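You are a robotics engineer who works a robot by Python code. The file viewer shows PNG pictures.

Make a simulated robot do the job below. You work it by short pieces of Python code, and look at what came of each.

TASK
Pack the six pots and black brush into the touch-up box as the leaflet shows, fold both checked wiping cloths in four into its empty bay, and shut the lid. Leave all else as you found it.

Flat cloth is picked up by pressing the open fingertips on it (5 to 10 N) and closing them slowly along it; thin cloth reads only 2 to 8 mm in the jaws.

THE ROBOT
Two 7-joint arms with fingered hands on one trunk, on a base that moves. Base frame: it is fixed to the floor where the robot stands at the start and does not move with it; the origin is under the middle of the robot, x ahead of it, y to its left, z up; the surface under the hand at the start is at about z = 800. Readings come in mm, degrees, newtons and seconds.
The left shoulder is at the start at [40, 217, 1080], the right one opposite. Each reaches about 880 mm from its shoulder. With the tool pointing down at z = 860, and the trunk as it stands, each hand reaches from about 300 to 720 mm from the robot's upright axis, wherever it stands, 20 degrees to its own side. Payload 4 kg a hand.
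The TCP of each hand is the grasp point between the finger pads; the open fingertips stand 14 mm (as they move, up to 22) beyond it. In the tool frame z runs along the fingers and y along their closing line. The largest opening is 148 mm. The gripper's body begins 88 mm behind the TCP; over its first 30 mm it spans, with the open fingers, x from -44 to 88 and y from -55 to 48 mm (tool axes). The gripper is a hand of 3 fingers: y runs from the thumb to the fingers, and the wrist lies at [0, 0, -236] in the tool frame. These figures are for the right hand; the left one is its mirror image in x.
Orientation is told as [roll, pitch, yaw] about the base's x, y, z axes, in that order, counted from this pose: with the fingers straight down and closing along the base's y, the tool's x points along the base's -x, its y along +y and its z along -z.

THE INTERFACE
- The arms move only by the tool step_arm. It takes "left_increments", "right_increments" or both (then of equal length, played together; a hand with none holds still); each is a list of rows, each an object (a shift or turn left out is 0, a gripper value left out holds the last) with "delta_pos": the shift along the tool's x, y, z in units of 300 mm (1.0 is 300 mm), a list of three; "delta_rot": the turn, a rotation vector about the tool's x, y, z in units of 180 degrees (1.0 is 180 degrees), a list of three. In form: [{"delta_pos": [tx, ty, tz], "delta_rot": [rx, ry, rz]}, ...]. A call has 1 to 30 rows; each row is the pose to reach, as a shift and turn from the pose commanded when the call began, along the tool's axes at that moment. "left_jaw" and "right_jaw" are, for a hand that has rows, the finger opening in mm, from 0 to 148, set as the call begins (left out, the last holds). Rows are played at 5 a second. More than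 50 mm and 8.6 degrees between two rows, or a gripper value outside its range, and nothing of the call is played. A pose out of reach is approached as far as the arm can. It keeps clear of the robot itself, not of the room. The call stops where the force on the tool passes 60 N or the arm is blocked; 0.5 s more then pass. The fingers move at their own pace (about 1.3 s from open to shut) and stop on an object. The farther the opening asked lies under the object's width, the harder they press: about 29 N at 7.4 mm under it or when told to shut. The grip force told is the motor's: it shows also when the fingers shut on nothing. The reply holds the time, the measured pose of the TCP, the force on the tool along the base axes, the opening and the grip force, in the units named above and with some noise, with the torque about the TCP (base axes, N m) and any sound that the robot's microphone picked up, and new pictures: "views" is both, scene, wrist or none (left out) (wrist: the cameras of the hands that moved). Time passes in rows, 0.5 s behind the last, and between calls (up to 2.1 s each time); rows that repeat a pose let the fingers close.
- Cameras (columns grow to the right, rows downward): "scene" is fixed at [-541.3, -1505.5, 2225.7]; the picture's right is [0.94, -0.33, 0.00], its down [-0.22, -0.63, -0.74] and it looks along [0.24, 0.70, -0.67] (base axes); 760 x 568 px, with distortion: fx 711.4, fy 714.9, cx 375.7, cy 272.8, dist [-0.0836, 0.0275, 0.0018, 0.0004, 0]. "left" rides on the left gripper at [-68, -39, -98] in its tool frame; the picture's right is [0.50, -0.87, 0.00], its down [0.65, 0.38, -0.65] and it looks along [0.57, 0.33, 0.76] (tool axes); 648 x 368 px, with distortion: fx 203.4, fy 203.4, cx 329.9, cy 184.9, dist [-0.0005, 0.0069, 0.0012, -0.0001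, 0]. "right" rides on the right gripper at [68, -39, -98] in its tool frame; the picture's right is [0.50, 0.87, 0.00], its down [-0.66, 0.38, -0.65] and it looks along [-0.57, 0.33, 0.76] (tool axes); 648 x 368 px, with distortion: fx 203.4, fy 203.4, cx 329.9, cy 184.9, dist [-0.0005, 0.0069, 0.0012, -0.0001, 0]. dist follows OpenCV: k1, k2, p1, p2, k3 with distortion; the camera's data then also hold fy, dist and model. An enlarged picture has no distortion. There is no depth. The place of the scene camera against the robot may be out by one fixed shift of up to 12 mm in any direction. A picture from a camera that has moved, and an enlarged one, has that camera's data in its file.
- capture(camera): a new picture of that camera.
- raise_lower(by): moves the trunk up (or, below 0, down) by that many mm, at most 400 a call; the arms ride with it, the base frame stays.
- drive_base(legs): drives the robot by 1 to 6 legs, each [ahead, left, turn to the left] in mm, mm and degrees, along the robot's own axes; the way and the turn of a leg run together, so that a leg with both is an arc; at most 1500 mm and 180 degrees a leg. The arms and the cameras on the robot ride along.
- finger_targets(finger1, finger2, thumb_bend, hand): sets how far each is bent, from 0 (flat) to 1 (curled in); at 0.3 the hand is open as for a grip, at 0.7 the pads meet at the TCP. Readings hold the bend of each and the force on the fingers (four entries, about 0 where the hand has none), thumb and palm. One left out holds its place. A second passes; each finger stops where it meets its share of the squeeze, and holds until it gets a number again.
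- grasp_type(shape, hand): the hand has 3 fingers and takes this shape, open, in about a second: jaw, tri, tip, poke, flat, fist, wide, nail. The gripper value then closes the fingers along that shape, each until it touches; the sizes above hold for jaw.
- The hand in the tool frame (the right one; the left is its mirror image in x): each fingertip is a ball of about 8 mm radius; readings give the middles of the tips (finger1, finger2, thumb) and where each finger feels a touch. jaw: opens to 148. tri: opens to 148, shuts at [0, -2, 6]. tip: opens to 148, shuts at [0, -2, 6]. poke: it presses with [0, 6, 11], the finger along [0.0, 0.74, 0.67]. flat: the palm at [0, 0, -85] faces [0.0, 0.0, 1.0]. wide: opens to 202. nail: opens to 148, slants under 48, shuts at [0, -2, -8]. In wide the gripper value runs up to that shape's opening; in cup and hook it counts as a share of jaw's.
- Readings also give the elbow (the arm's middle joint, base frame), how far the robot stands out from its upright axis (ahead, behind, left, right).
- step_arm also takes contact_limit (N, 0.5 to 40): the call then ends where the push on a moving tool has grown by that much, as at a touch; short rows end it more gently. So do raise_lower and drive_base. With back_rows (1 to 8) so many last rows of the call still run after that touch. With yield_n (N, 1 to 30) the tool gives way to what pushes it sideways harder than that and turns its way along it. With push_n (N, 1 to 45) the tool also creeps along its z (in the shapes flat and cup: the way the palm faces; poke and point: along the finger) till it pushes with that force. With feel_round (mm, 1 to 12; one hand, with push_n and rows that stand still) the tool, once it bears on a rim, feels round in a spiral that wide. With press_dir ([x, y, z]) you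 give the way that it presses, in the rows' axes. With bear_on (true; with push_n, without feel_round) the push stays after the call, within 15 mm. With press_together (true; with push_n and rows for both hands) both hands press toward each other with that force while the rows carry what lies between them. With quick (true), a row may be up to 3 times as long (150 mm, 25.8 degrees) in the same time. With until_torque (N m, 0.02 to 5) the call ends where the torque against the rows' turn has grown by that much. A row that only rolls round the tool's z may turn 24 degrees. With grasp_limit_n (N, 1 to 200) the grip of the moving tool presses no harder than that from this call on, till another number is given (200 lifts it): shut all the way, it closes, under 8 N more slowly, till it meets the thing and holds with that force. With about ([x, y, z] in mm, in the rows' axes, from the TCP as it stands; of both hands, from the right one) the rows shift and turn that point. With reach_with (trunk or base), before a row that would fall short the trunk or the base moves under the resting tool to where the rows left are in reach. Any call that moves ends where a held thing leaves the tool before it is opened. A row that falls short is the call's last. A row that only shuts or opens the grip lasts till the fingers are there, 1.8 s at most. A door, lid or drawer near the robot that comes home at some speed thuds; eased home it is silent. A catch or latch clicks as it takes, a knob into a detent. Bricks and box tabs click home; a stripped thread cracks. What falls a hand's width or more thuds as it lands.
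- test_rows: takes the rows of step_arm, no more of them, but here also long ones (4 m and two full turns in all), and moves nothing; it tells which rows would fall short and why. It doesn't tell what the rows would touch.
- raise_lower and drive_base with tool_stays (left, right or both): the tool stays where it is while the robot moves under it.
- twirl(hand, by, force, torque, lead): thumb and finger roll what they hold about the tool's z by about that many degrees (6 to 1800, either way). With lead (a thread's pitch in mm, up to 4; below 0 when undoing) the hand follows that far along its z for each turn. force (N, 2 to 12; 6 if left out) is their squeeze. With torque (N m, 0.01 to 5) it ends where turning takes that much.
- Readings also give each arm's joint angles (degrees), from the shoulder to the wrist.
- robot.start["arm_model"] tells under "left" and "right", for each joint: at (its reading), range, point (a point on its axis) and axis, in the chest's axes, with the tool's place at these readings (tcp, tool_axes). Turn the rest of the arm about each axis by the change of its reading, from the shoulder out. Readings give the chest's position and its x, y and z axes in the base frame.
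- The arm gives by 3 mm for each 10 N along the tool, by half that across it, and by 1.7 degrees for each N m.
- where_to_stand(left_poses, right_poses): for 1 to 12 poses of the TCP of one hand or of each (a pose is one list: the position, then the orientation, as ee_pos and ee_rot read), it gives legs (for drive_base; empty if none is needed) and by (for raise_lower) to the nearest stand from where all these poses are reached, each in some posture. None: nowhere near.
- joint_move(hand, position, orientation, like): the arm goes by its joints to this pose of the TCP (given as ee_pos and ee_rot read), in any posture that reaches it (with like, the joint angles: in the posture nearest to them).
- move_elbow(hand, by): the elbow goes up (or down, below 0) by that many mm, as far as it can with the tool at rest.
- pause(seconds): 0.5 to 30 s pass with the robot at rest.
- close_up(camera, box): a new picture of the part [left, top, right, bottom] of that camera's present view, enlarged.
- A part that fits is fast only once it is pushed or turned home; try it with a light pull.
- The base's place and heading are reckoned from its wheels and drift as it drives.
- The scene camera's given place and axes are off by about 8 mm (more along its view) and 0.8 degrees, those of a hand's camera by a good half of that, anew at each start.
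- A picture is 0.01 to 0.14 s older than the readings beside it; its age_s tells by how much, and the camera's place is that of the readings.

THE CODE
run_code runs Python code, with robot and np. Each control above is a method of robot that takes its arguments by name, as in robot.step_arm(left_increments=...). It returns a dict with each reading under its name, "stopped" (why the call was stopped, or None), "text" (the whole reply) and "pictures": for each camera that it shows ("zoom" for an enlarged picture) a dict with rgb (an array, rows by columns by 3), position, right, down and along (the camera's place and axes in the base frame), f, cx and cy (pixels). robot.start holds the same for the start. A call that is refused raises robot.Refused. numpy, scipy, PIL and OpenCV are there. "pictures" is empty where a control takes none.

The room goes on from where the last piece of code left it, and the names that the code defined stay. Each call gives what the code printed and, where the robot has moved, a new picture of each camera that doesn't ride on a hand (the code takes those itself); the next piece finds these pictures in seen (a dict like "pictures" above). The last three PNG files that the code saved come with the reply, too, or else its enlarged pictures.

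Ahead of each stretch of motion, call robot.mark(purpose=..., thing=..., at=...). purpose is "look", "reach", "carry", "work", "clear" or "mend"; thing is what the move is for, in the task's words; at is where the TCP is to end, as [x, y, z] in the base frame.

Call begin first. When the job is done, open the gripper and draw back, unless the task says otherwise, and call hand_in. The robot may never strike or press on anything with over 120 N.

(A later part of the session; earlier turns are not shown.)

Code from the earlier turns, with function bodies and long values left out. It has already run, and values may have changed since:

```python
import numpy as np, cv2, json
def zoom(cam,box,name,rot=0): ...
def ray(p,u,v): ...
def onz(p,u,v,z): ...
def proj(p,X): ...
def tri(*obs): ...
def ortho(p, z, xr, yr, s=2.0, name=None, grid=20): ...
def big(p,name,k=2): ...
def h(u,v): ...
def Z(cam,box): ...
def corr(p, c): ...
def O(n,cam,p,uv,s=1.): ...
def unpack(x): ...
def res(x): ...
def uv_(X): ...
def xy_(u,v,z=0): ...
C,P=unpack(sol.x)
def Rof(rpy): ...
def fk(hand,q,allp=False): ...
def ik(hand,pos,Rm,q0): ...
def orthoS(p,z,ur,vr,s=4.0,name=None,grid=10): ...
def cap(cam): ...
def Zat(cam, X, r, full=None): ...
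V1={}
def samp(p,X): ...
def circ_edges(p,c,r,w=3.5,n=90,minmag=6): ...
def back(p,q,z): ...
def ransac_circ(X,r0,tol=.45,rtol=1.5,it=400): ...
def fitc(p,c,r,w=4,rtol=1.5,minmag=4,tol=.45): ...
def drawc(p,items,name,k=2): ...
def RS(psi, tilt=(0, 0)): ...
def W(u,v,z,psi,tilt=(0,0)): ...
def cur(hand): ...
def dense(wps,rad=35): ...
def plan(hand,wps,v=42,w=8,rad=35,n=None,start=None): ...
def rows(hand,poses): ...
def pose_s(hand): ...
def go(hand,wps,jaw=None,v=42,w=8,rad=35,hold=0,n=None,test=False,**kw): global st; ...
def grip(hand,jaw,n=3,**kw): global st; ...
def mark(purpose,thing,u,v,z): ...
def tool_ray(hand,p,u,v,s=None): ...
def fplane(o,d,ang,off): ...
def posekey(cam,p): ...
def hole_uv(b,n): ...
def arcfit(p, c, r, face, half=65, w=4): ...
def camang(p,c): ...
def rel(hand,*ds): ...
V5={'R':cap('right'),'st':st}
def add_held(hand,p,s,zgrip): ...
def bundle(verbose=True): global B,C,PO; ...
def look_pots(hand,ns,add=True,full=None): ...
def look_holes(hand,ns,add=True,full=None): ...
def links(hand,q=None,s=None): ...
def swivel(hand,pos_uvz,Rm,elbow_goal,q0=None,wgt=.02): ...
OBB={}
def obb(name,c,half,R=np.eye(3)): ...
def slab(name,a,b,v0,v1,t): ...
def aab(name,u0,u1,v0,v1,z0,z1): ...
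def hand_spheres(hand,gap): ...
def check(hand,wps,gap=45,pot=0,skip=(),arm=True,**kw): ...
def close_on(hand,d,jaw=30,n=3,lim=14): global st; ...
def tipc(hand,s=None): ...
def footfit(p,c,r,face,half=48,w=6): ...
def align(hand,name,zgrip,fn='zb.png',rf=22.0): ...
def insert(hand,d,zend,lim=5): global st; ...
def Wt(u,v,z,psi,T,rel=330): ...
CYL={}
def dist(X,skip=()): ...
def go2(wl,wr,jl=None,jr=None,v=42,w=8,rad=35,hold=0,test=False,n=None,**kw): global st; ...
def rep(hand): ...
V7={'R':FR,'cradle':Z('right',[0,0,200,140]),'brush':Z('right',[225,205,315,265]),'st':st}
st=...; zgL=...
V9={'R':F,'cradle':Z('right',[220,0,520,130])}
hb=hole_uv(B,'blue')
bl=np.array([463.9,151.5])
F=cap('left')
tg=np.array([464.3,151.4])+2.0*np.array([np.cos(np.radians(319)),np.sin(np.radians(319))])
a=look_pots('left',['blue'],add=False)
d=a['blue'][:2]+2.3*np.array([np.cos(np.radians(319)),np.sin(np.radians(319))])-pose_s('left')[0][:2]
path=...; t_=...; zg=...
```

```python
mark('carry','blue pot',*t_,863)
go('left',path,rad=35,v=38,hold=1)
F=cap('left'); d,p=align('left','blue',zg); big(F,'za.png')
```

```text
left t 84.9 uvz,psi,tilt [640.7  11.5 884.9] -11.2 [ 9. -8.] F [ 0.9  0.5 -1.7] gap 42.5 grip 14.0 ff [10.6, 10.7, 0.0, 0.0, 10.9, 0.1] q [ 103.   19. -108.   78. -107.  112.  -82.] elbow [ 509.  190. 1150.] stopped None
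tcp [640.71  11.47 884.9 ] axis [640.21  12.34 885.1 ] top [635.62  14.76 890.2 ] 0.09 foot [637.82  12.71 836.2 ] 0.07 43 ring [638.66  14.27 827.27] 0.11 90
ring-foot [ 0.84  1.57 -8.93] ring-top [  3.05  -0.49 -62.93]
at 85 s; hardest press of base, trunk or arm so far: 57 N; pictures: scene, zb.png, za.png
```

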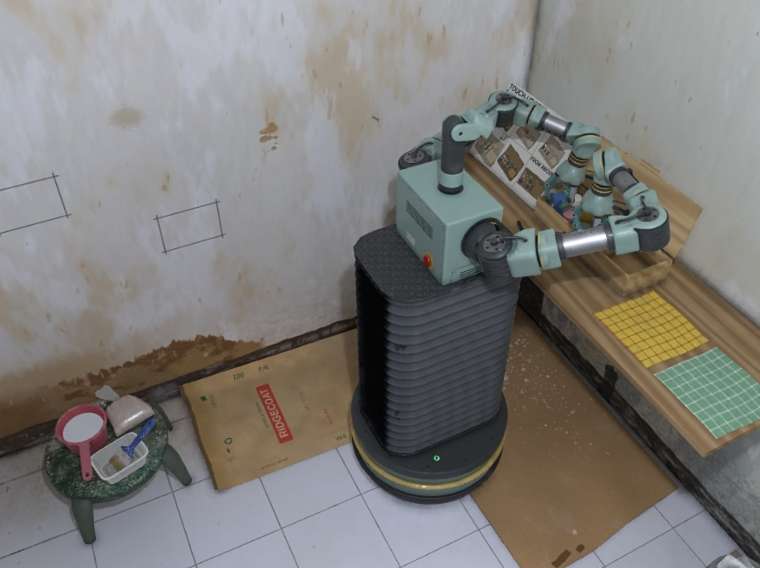

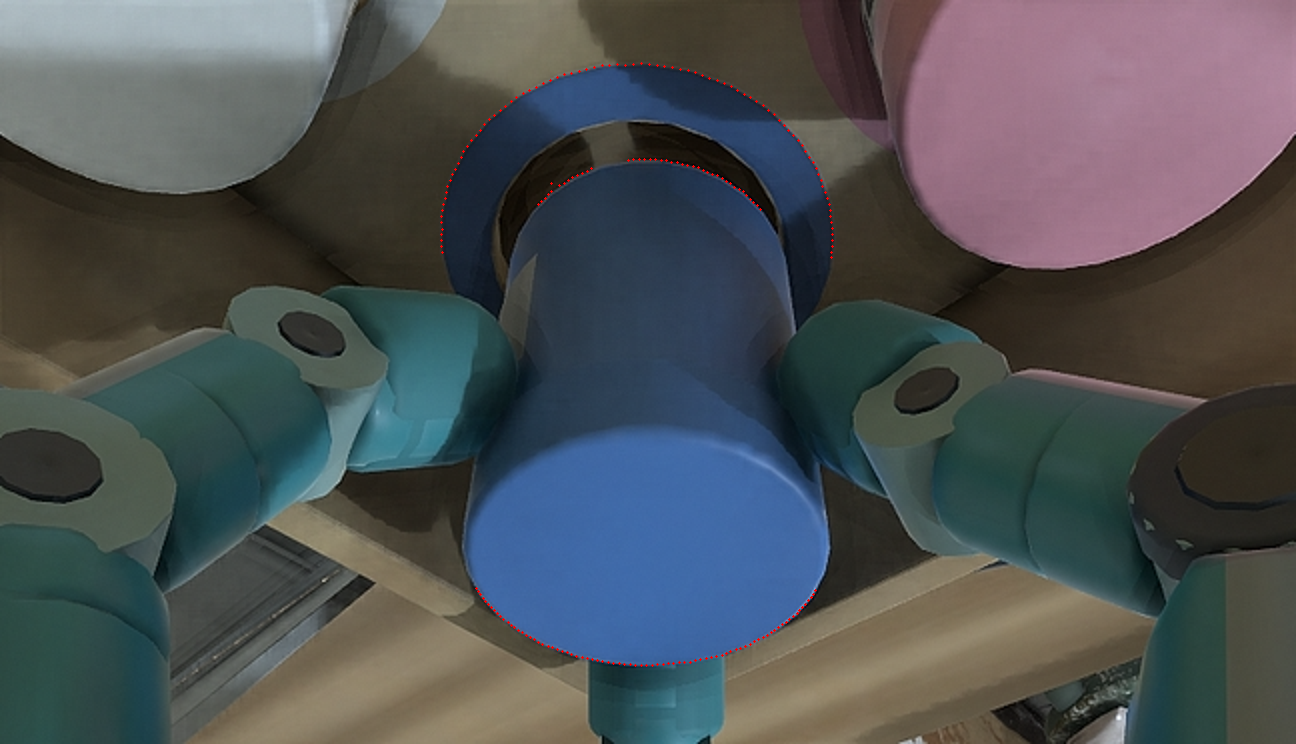

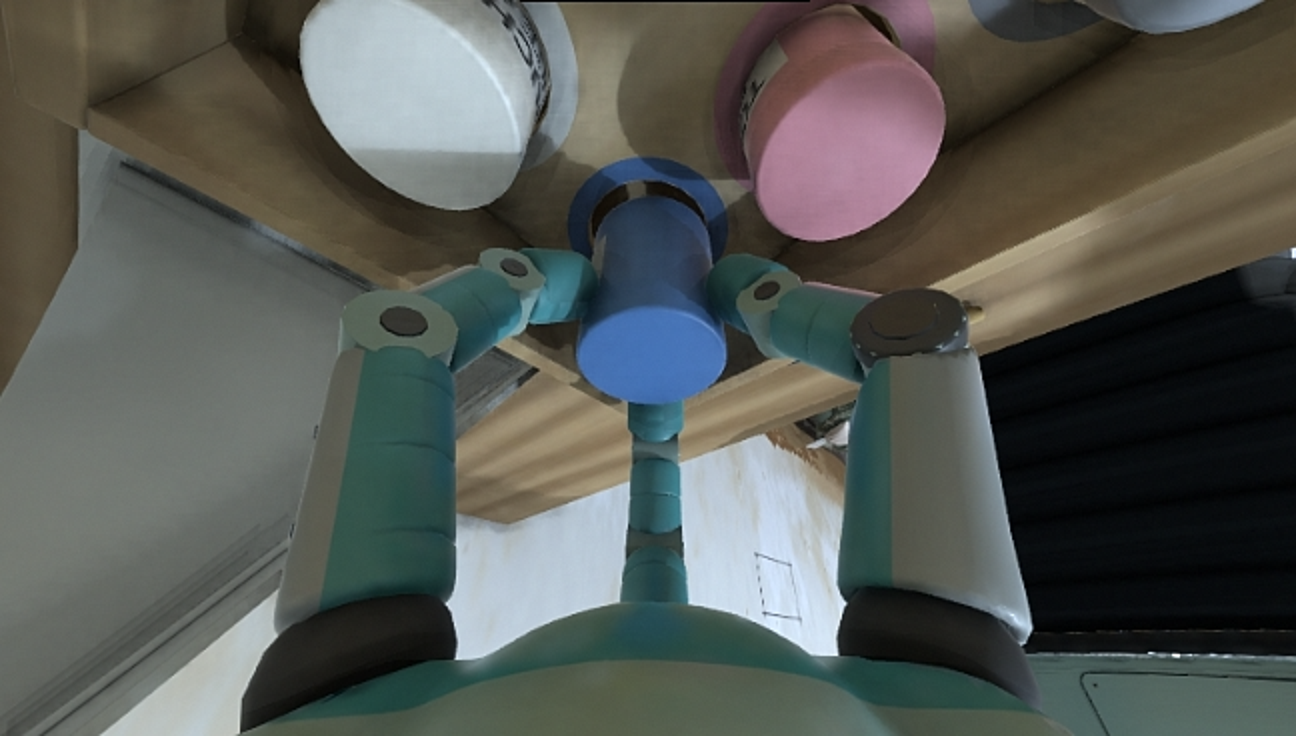

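```python
insert('left',(.9,1.5),862,lim=3.5)
F=cap('left'); big(F,'za.png')
```

```text
left t 86.8 uvz,psi,tilt [640.3  13.9 861. ] -11.1 [ 9. -8.] F [ 0.3  0.1 -0.3] gap 42.3 grip 13.7 ff [10.8, 10.3, 0.1, 0.0, 11.7, 0.1] q [ 101.   19. -108.   78. -108.  110.  -81.] elbow [ 515.  194. 1136.] stopped None
at 87 s; hardest press of base, trunk or arm so far: 57 N; pictures: scene, za.png
```

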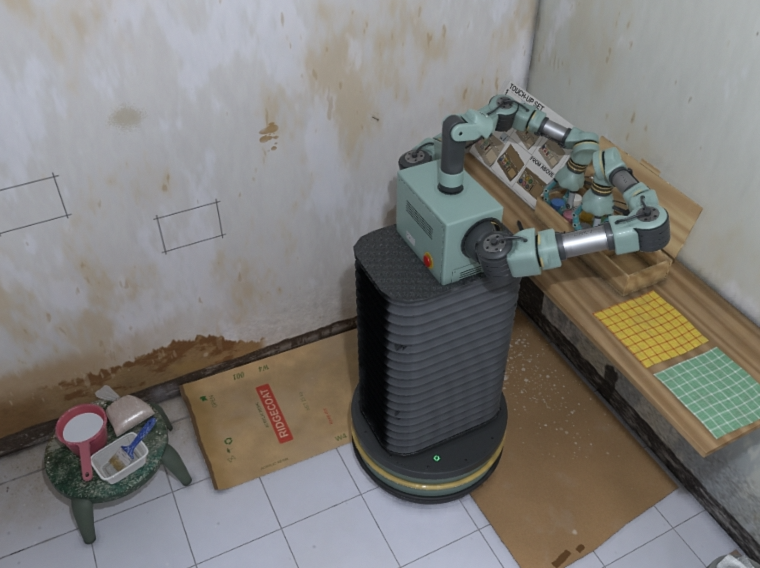

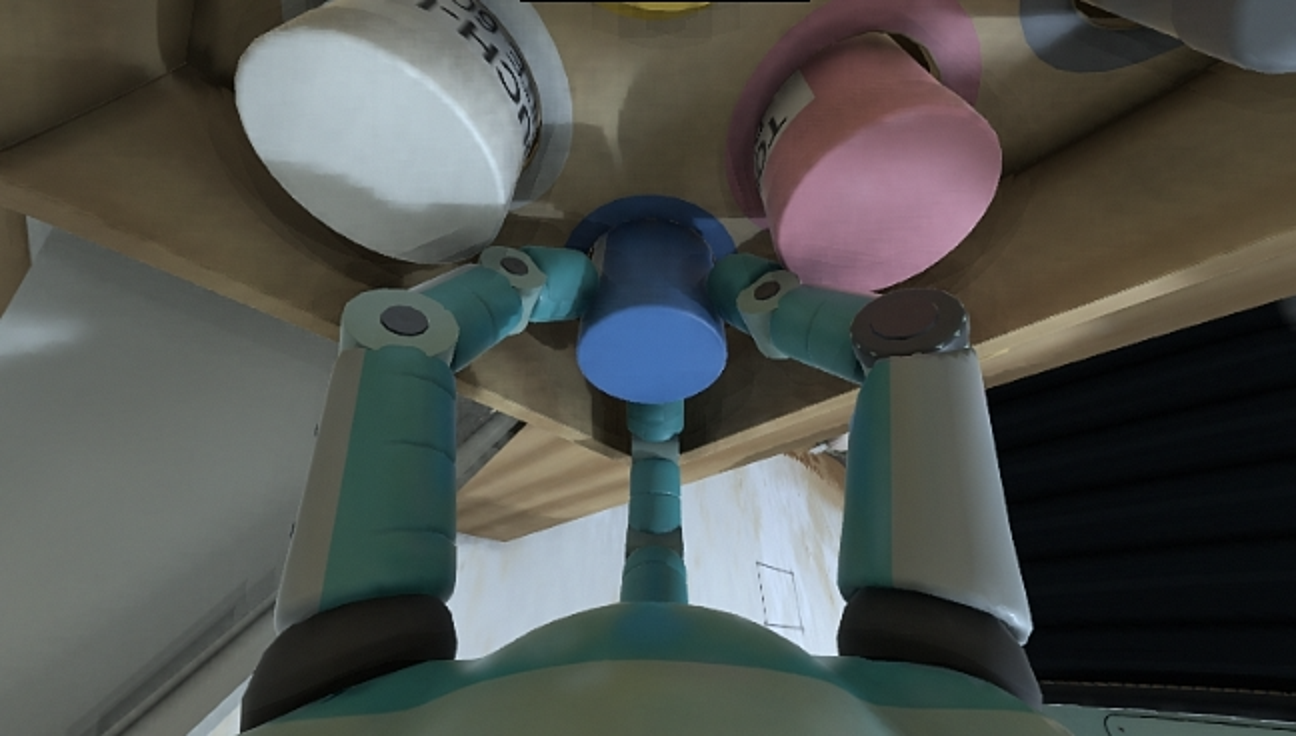

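```python
mark('clear','blue pot',510,190,990)
p,R=cur('left')
st=robot.step_arm(left_increments=rows('left',[(p+[0,0,2],R),(p+[0,0,3],R)]),left_jaw=50); rep('left')
CYL['blue']=(hole_uv(B,'blue'),860.5)
path=[Wt(640,12,925,-11,12),Wt(560,40,965,-8,6),W(510,190,990,0)]
check('left',path,gap=50,skip=('shelf','blue'),rad=35)
go('left',path,rad=35)
FL=cap('left'); FR=cap('right')
s_=zoom('scene',[530,170,640,260],'za.png')
big(V9['cradle'],'zb.png'); big(V7['cradle'],'zc.png')
```

```text
left t 87.8 uvz,psi,tilt [640.7  13.4 863.3] -11.2 [ 9. -8.] F [-0.6 -0.8  0.2] gap 47.2 grip 0.1 ff [0.0, 0.0, 0.0, 0.1, 0.0, 0.0] q [ 101.   19. -108.   78. -108.  110.  -81.] elbow [ 512.  191. 1140.] stopped None
10 rows; [(('finger', 'leftw'), (np.float64(8.6), array([640.,  13., 878.]))), (('finger', 'pink'), (np.float64(10.6), array([640.,  13., 878.]))), (('finger', 'front'), (np.float64(10.7), array([640.,  13., 878.]))), (('finger', 'white'), (np.float64(14.4), array([640.,  13., 878.]))), (('finger', 'leaflet'), (np.float64(25.9), array([617.,  20., 936.])))]
 q min [ 101.   21. -103.   81. -113.  111.  -82.    0.] 
 q max [ 123.   61. -103.  118. -103.  119.  -65.    0.] 
 q end [ 123.   61. -103.  118. -109.  119.  -73.    0.] elbow [ 337.  405. 1183.]
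left t 91.2 uvz,psi,tilt [510.6 189.8 991.9] 0.3 [-0.1  0.3] F [ 0.1 -0.1  0.1] gap 50.8 grip 0.1 ff [0.0, 0.0, 0.0, 0.0, 0.1, 0.0] q [ 121.   60. -102.  116. -110.  119.  -75.] elbow [ 344.  402. 1179.] stopped None
at 91 s; hardest press of base, trunk or arm so far: 57 N; pictures: scene, za.png, zb.png, zc.png
```

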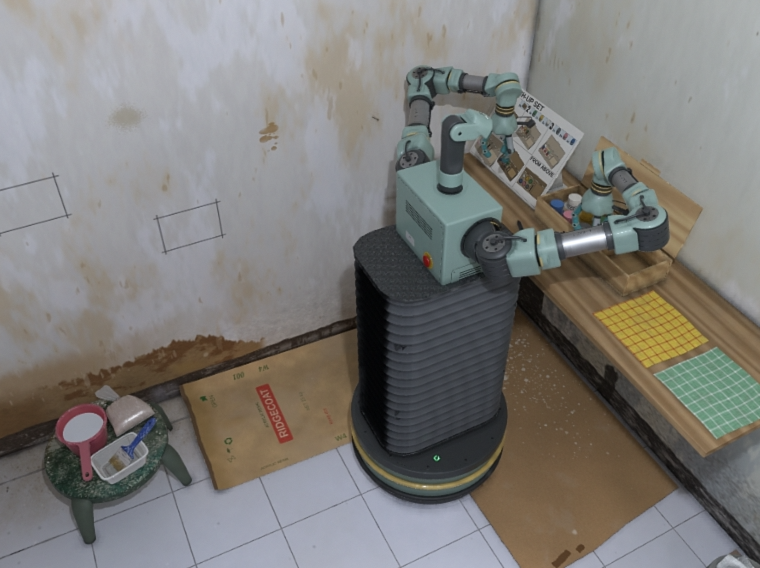

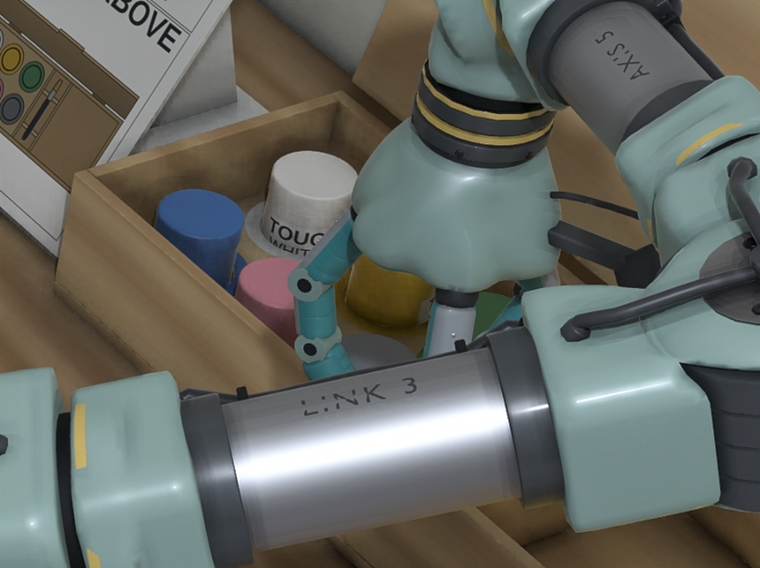

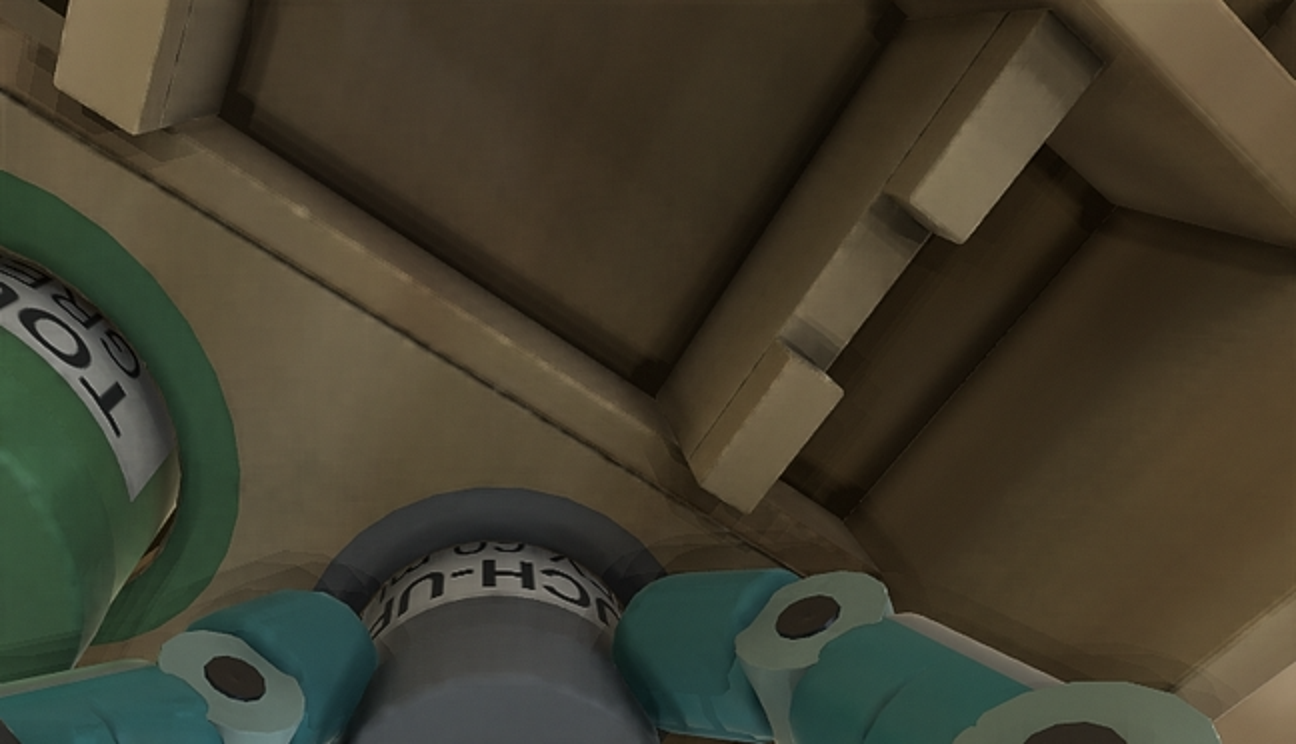

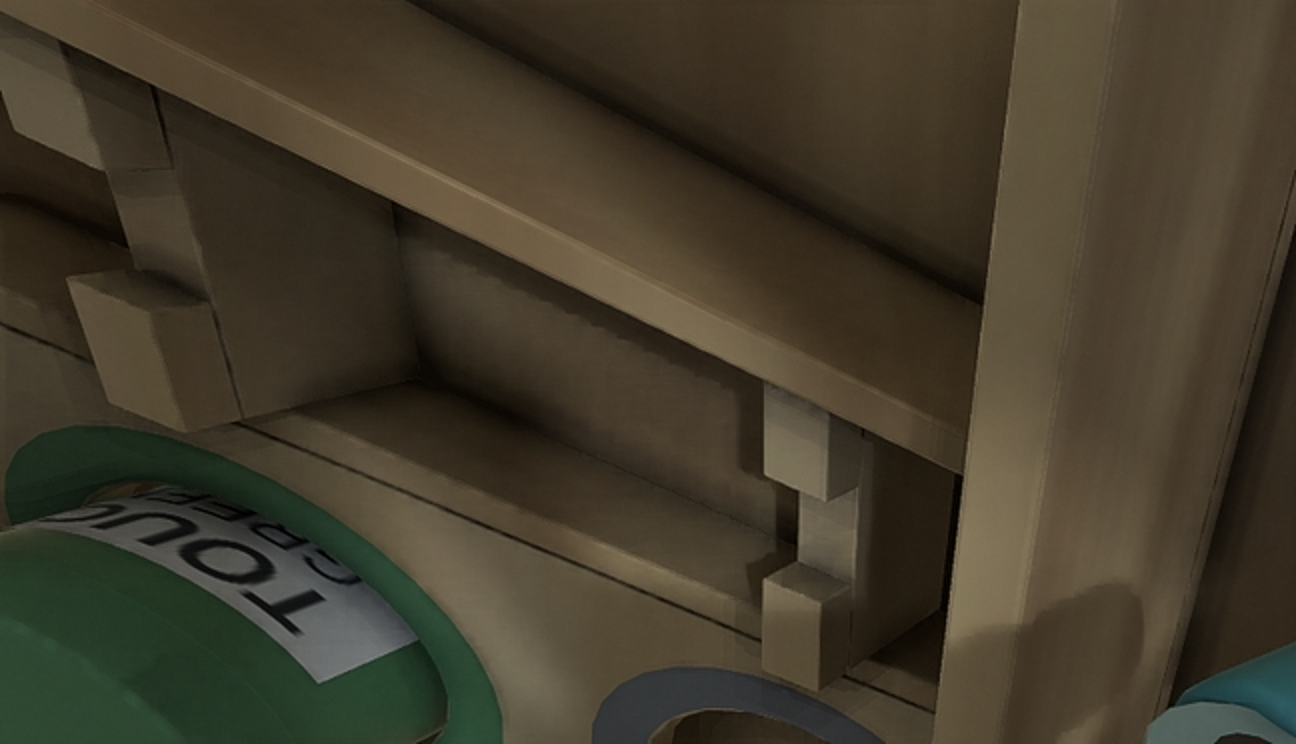

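```python
c9=corr(V9['cradle'],C['right']); c7=corr(V7['cradle'],C['right']); c5=corr(V5['cradle'],C['right'])
def T(*o):
    X,e=tri(*[(p,*h(*q)) for p,q in o]); return uv_(X).round(1),e
for n,a,b in [('F pot notch in',(780,340),(763,579)),('F pot notch front',(842,392),(822,603)),('F pot side front',(750,514),(818,690)),('F div notch in',(908,203),(765,472)),('F div notch front',(960,243),(827,500)),('B pot side back',(55,88),(108,398)),('B pot side front',(137,133),(186,433)),('F notch floor div front',(932,232),(857,488))]:
    print(n,T((c9,a),(c7,b)))
for n,a,b in [('B pot notch back',(874,354),(68,277)),('B pot notch front',(940,308),(150,312)),('B pot side back',(979,505),(108,398)),('B div notch front',(812,115),(103,168))]:
    print(n,T((c5,a),(c7,b)))
for z in (843,846,849): print(z,[uv_(onz(c5,*h(*q),z)).round(1) for q in [(160,220),(225,285)]],[uv_(onz(c7,*h(*q),z)).round(1) for q in [(400,205),(400,172),(960,473)]])
bz=Zat('right',[xy_(465,-82,806),xy_(522,54,806)],15,FR); bl_=Zat('left',[xy_(465,-82,806),xy_(522,54,806)],15,FL)
orthoS(corr(bz,C['right']),807,(440,550),(-110,80),6,'za.png',10)
orthoS(corr(V1['l_b'],C['left']),807,(440,550),(-110,80),6,'zb.png',10)
big(bz,'zc.png')
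```

```text
F pot notch in (array([ 640. , -186. ,  838.9]), [1.6, 1.6])
F pot notch front (array([ 631.1, -186.2,  840. ]), [0.6, 0.6])
F pot side front (array([ 630.8, -170. ,  840.3]), [0.4, 0.4])
F div notch in (array([ 638.8, -203.2,  840.2]), [0.4, 0.4])
F div notch front (array([ 631.1, -203.3,  840. ]), [0.6, 0.6])
B pot side back (array([ 716.8, -168.9,  839.5]), [0.4, 0.4])
B pot side front (array([ 708.6, -169.3,  840. ]), [0.8, 0.8])
F notch floor div front (array([ 631.2, -203. ,  832.9]), [0.7, 0.7])
B pot notch back (array([ 715.1, -186.1,  841. ]), [0.3, 0.3])
B pot notch front (array([ 707.3, -186. ,  840.8]), [0.2, 0.2])
B pot side back (array([ 715.3, -169.5,  840.6]), [0.0, 0.0])
B div notch front (array([ 707.8, -202.8,  840.7]), [0.2, 0.2])
843 [array([ 762.4, -226.3,  843. ]), array([ 762.4, -220.7,  843. ])] [array([ 675.4, -217.2,  843. ]), array([ 674.8, -221.2,  843. ]), array([ 613.4, -217.8,  843. ])]
846 [array([ 760.1, -225.3,  846. ]), array([ 760.2, -219.8,  846. ])] [array([ 672.9, -218.9,  846. ]), array([ 672.4, -222.8,  846. ]), array([ 612.1, -219.5,  846. ])]
849 [array([ 757.8, -224.4,  849. ]), array([ 757.9, -219. ,  849. ])] [array([ 670.5, -220.5,  849. ]), array([ 669.9, -224.4,  849. ]), array([ 610.8, -221.2,  849. ])]
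at 91 s; hardest press of base, trunk or arm so far: 57 N; pictures: za.png, zb.png, zc.png
```

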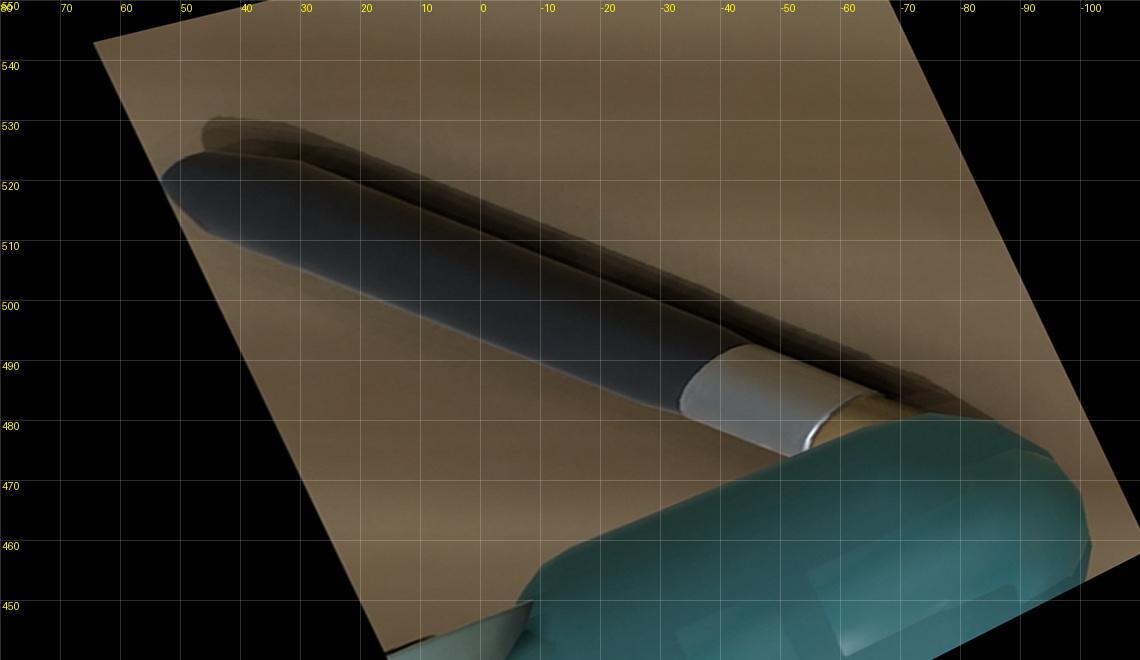

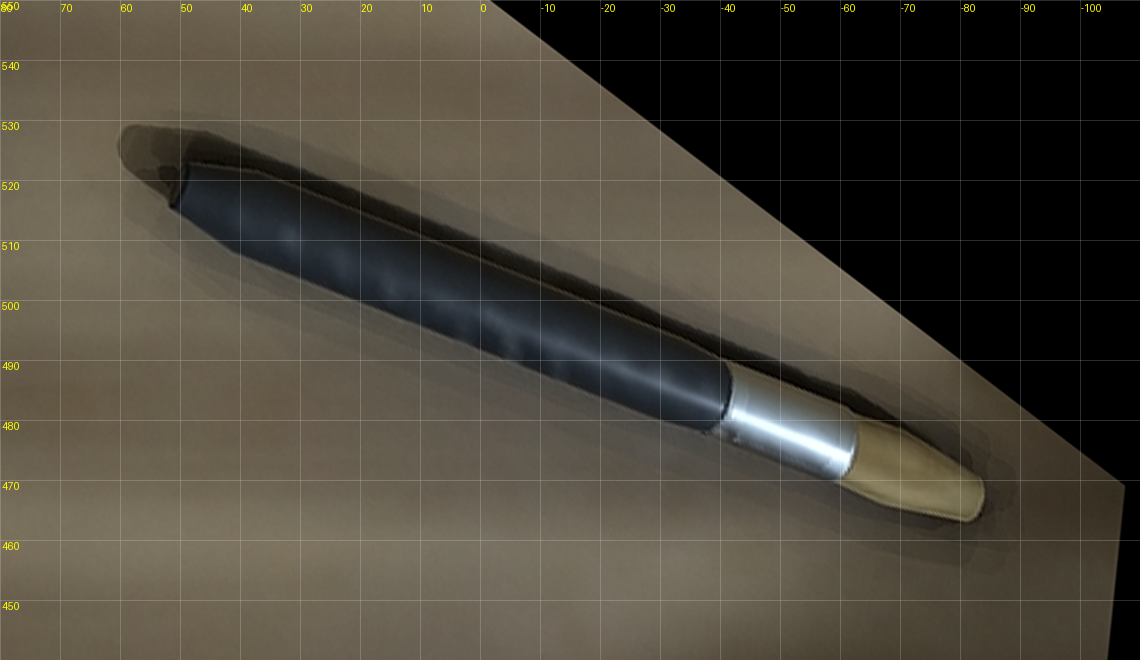

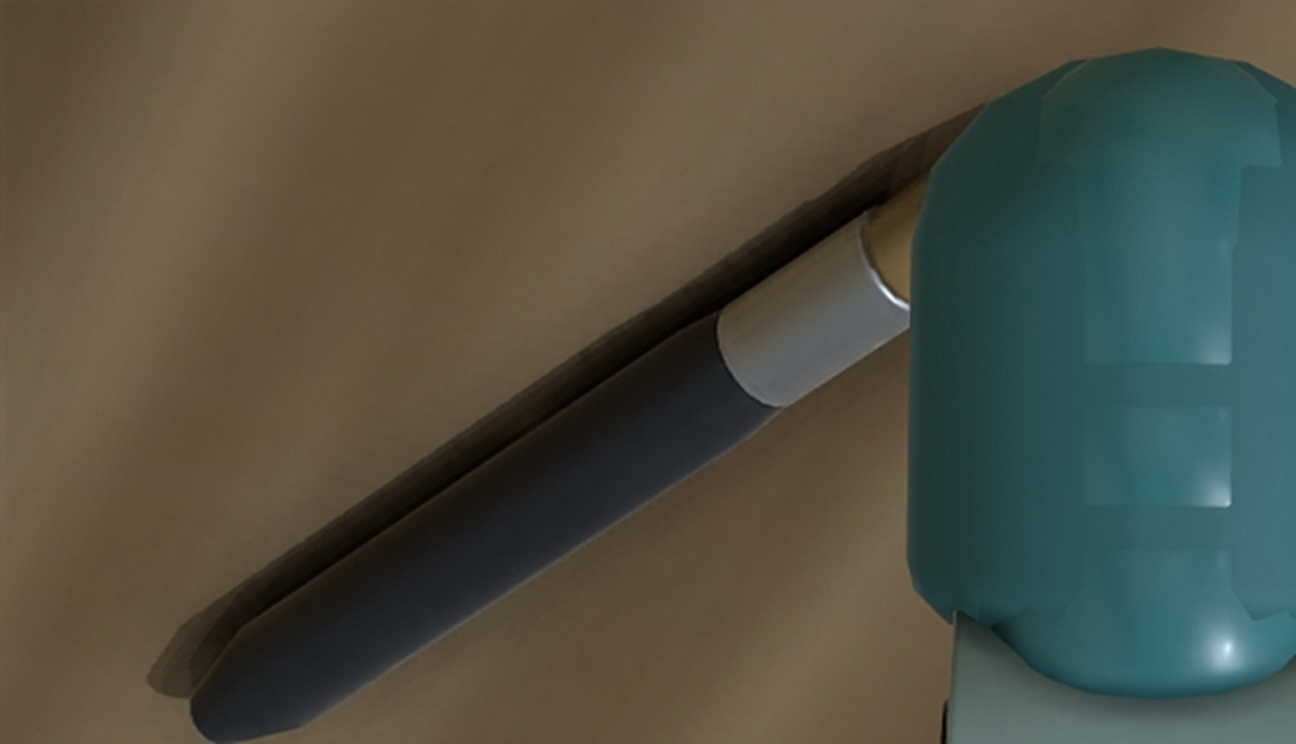

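```python
aab('divider',600,759,-224.5,-219.5,800,848); aab('plate',600,759,-169,52,800,827.3)
for nm,u0 in [('crF',631),('crB',708)]:
    aab(nm+'1',u0,u0+8,-186,-169,800,840); aab(nm+'2',u0,u0+8,-219.5,-203,800,840)
aab('front',593,600,-384,59,800,877); aab('back',759,766,-384,59,800,877)
bc=np.array([494.5,-15.]); ang=248.5; psi=ang-180
tg=bc+5*np.array([np.cos(np.radians(psi+90)),np.sin(np.radians(psi+90))])
path=[W(500,-60,920,72),W(*tg,850,psi)]
check('right',path+[W(*tg,815,psi)],gap=52,skip=('shelf',))
mark('reach','black brush',*tg,815)
go('right',path,rad=50)
F=cap('right'); bz=Zat('right',[xy_(467,-82,806),xy_(520,51,806)],15,F); big(F,'za.png')
orthoS(corr(bz,C['right']),807,(440,550),(-110,80),6,'zb.png',10)
```

```text
10 rows; []
 q min [  98.   -3. -103.  102. -112.   87.   54.    0.] 
 q max [ 117.   32. -103.  115.  -95.   99.   99.    0.] 
 q end [  98.   -3. -103.  102. -112.   90.   99.    0.] elbow [ 524. -282. 1119.]
right t 93.5 uvz,psi,tilt [491.4 -15.7 850.3] 68.1 [-0.1  0.5] F [ 0.4 -1.   0.5] gap 52.0 grip 0.0 ff [0.0, 0.0, 0.1, 0.1, 0.0, 0.1] q [  96.   -2.  -96.   99. -115.  100.   92.] elbow [ 525. -294. 1113.] stopped None
at 93 s; hardest press of base, trunk or arm so far: 57 N; pictures: scene, za.png, zb.png
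```

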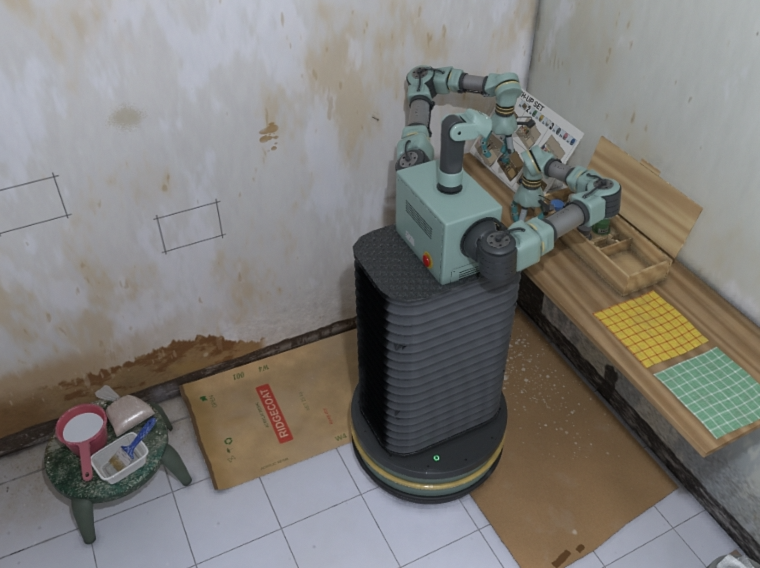

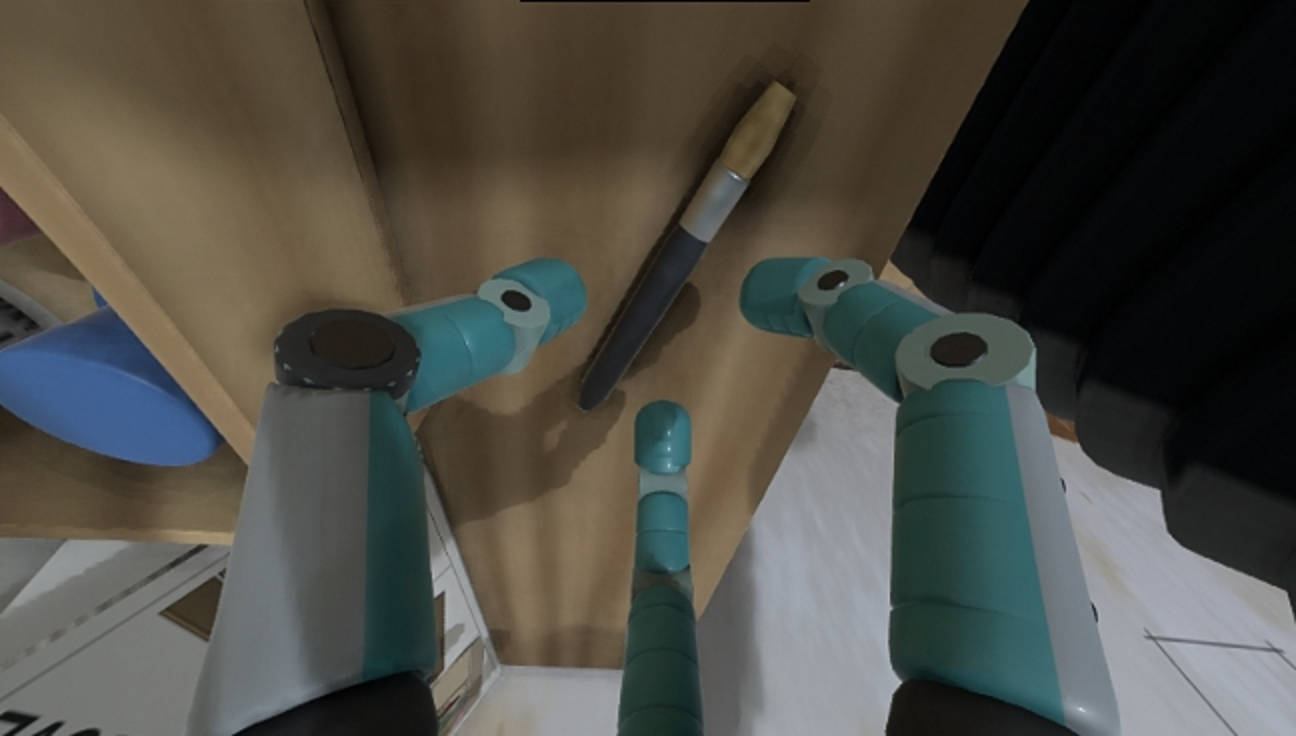

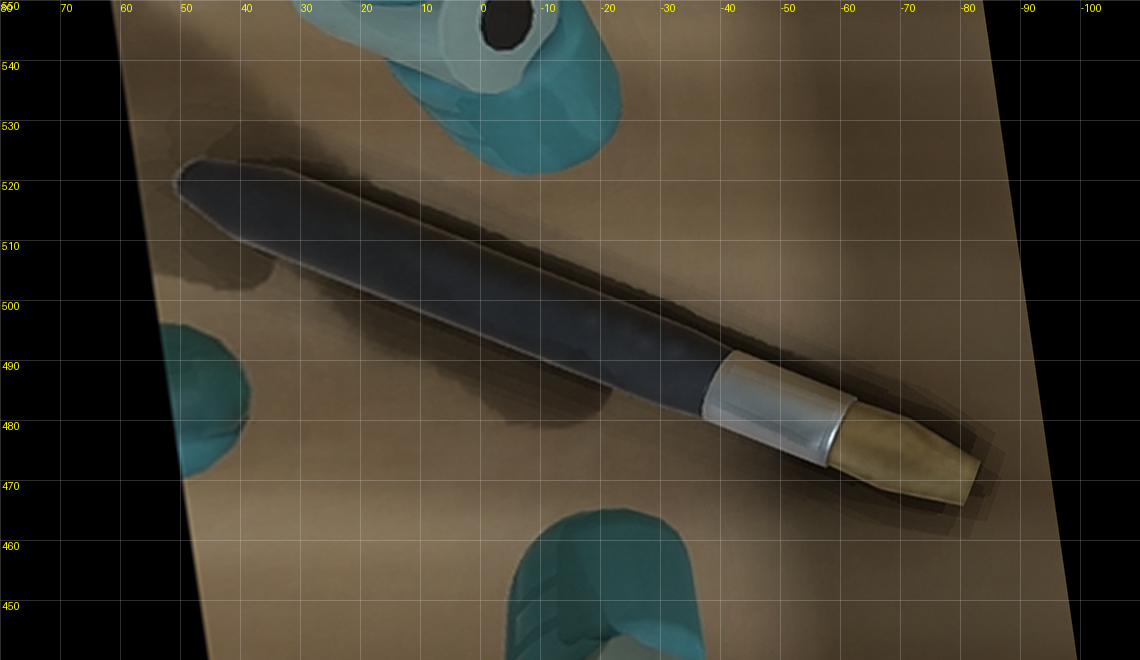

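```python
go('right',[W(490.3,-14.7,822,68.7),W(490.3,-14.7,811,68.7)],v=10,rad=3,contact_limit=3)
big(cap('right'),'za.png')
```

```text
right t 95.8 uvz,psi,tilt [492.1 -12.1 813.6] 68.7 [ 0.1 -0.3] F [-0.1 -0.1  1.4] gap 52.1 grip 0.0 ff [1.4, 0.1, 0.0, 0.0, 0.0, 0.1] q [  92.   -2.  -98.   99. -118.   97.   93.] elbow [ 528. -293. 1090.] stopped stopped in row 6 (right hand): the force on the tool changed by as much as was asked; the commanded pose now lies on the row's line, as far along as the tool got
at 96 s; hardest press of base, trunk or arm so far: 57 N; pictures: scene, za.png
```

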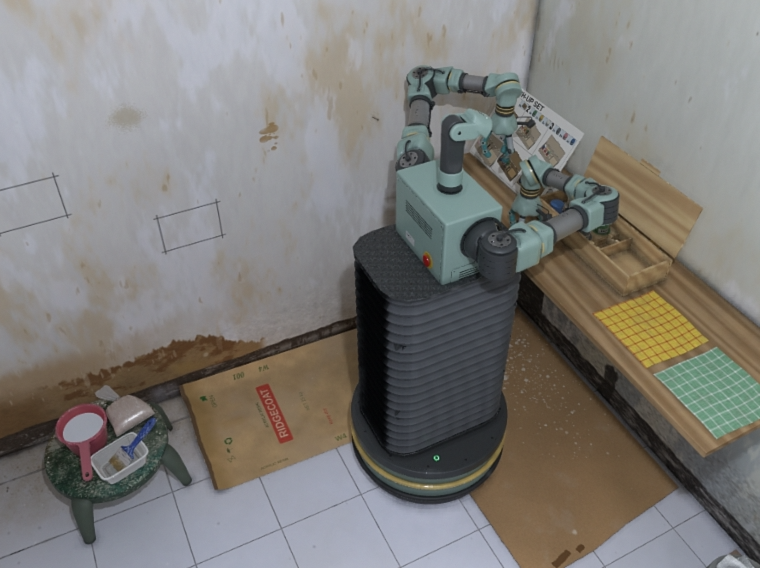

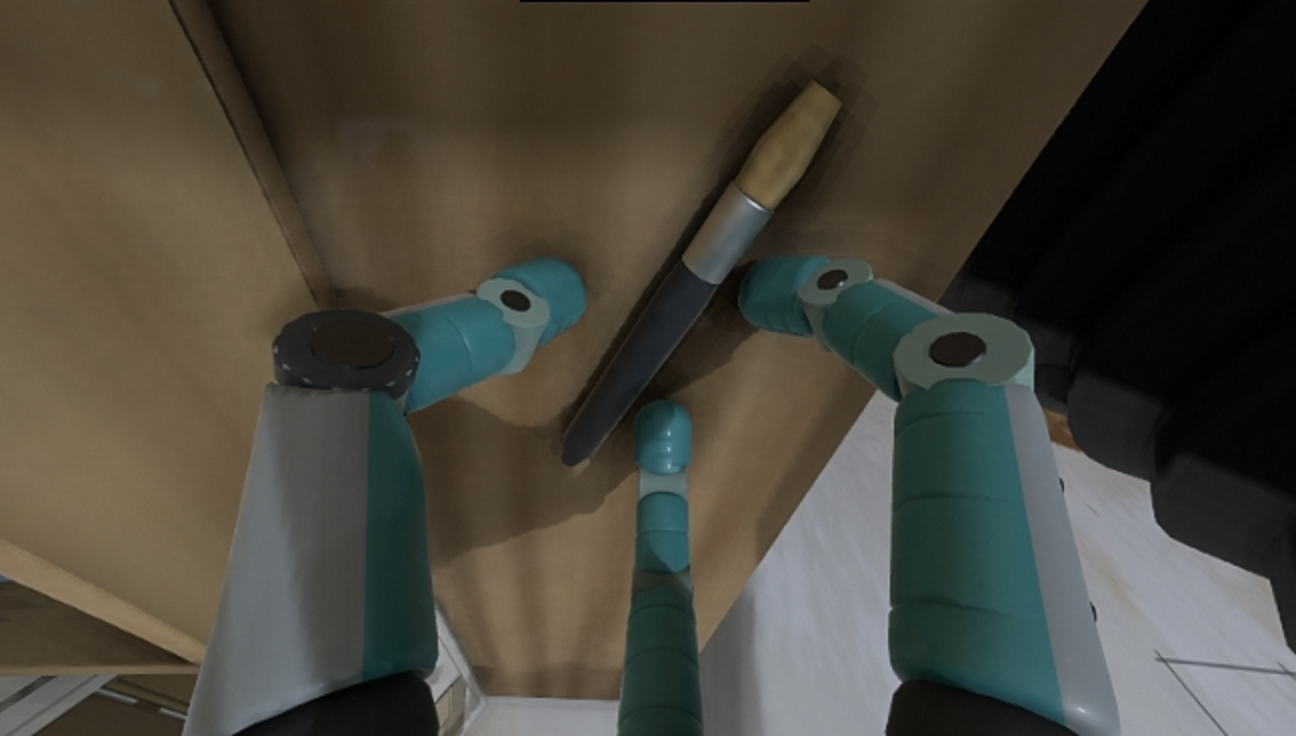

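```python
close_on('right',(-1.3,-2.2,0.8),jaw=0,n=4,lim=12)
F=cap('right'); big(F,'za.png'); stB=st
bz=Zat('right',[xy_(467,-82,806),xy_(520,51,806)],15,F)
orthoS(corr(bz,C['right']),807,(440,550),(-110,80),6,'zb.png',10)
```

```text
right t 97.2 uvz,psi,tilt [490.8 -14.1 815.8] 68.7 [ 0.1 -0.3] F [-0.4  0.5 -0.9] gap 21.6 grip 0.0 ff [0.5, 0.1, 0.0, 0.0, 0.6, 0.1] q [  92.   -2.  -98.  100. -118.   97.   93.] elbow [ 528. -292. 1091.] stopped None
   tips [[13.9, 7.5, 5.1], [-15.9, 9.3, 6.2], [-0.1, -20.0, 6.3]]
at 97 s; hardest press of base, trunk or arm so far: 57 N; pictures: scene, za.png, zb.png
```

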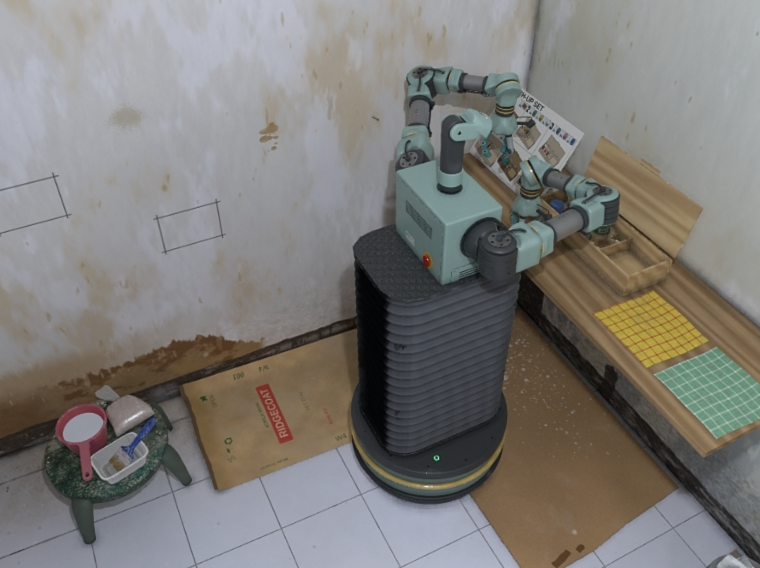

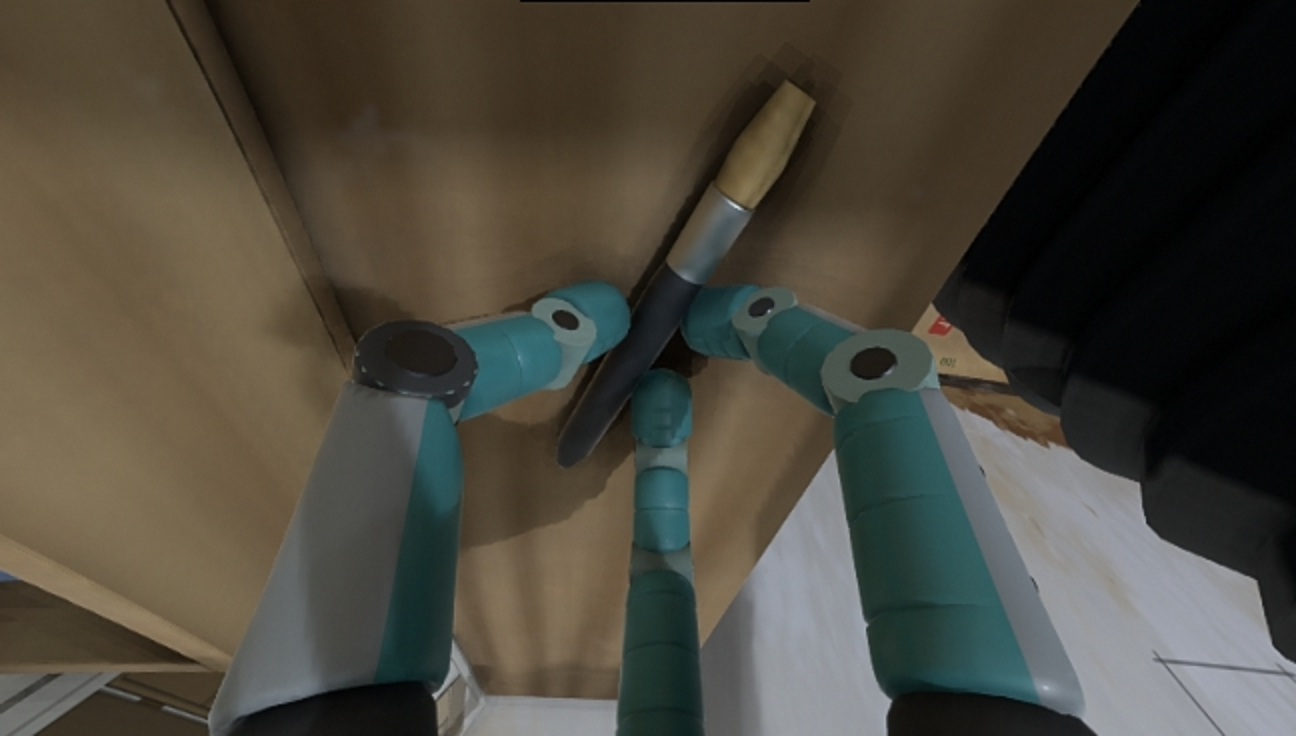

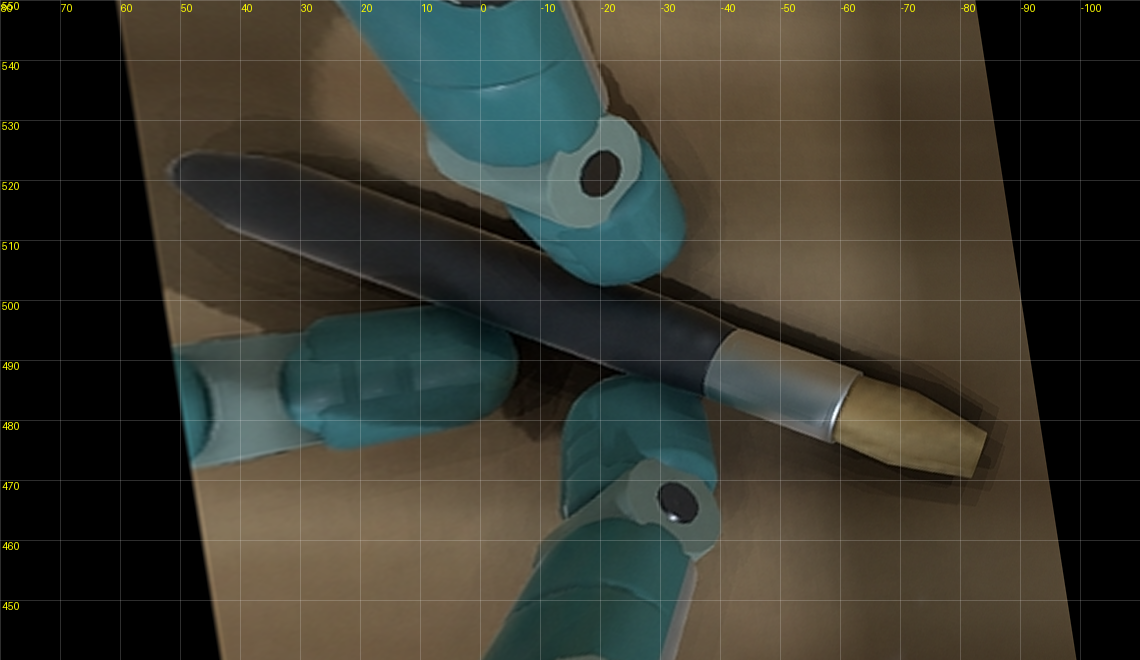

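```python
close_on('right',(0,0,-0.6),jaw=0,n=3,lim=12)
F=cap('right'); big(F,'za.png'); stB=st
```

```text
right t 98.4 uvz,psi,tilt [490.8 -14.1 815.7] 68.7 [ 0.1 -0.3] F [-1.  -0.1  0. ] gap 16.8 grip 11.8 ff [0.1, 11.3, 0.1, 0.0, 10.1, 0.0] q [  92.   -2.  -98.  100. -118.   97.   93.] elbow [ 528. -292. 1091.] stopped None
   tips [[7.1, 5.2, 2.8], [-4.1, 4.6, 3.5], [-0.4, -19.3, 4.4]]
at 98 s; hardest press of base, trunk or arm so far: 57 N; pictures: scene, za.png
```

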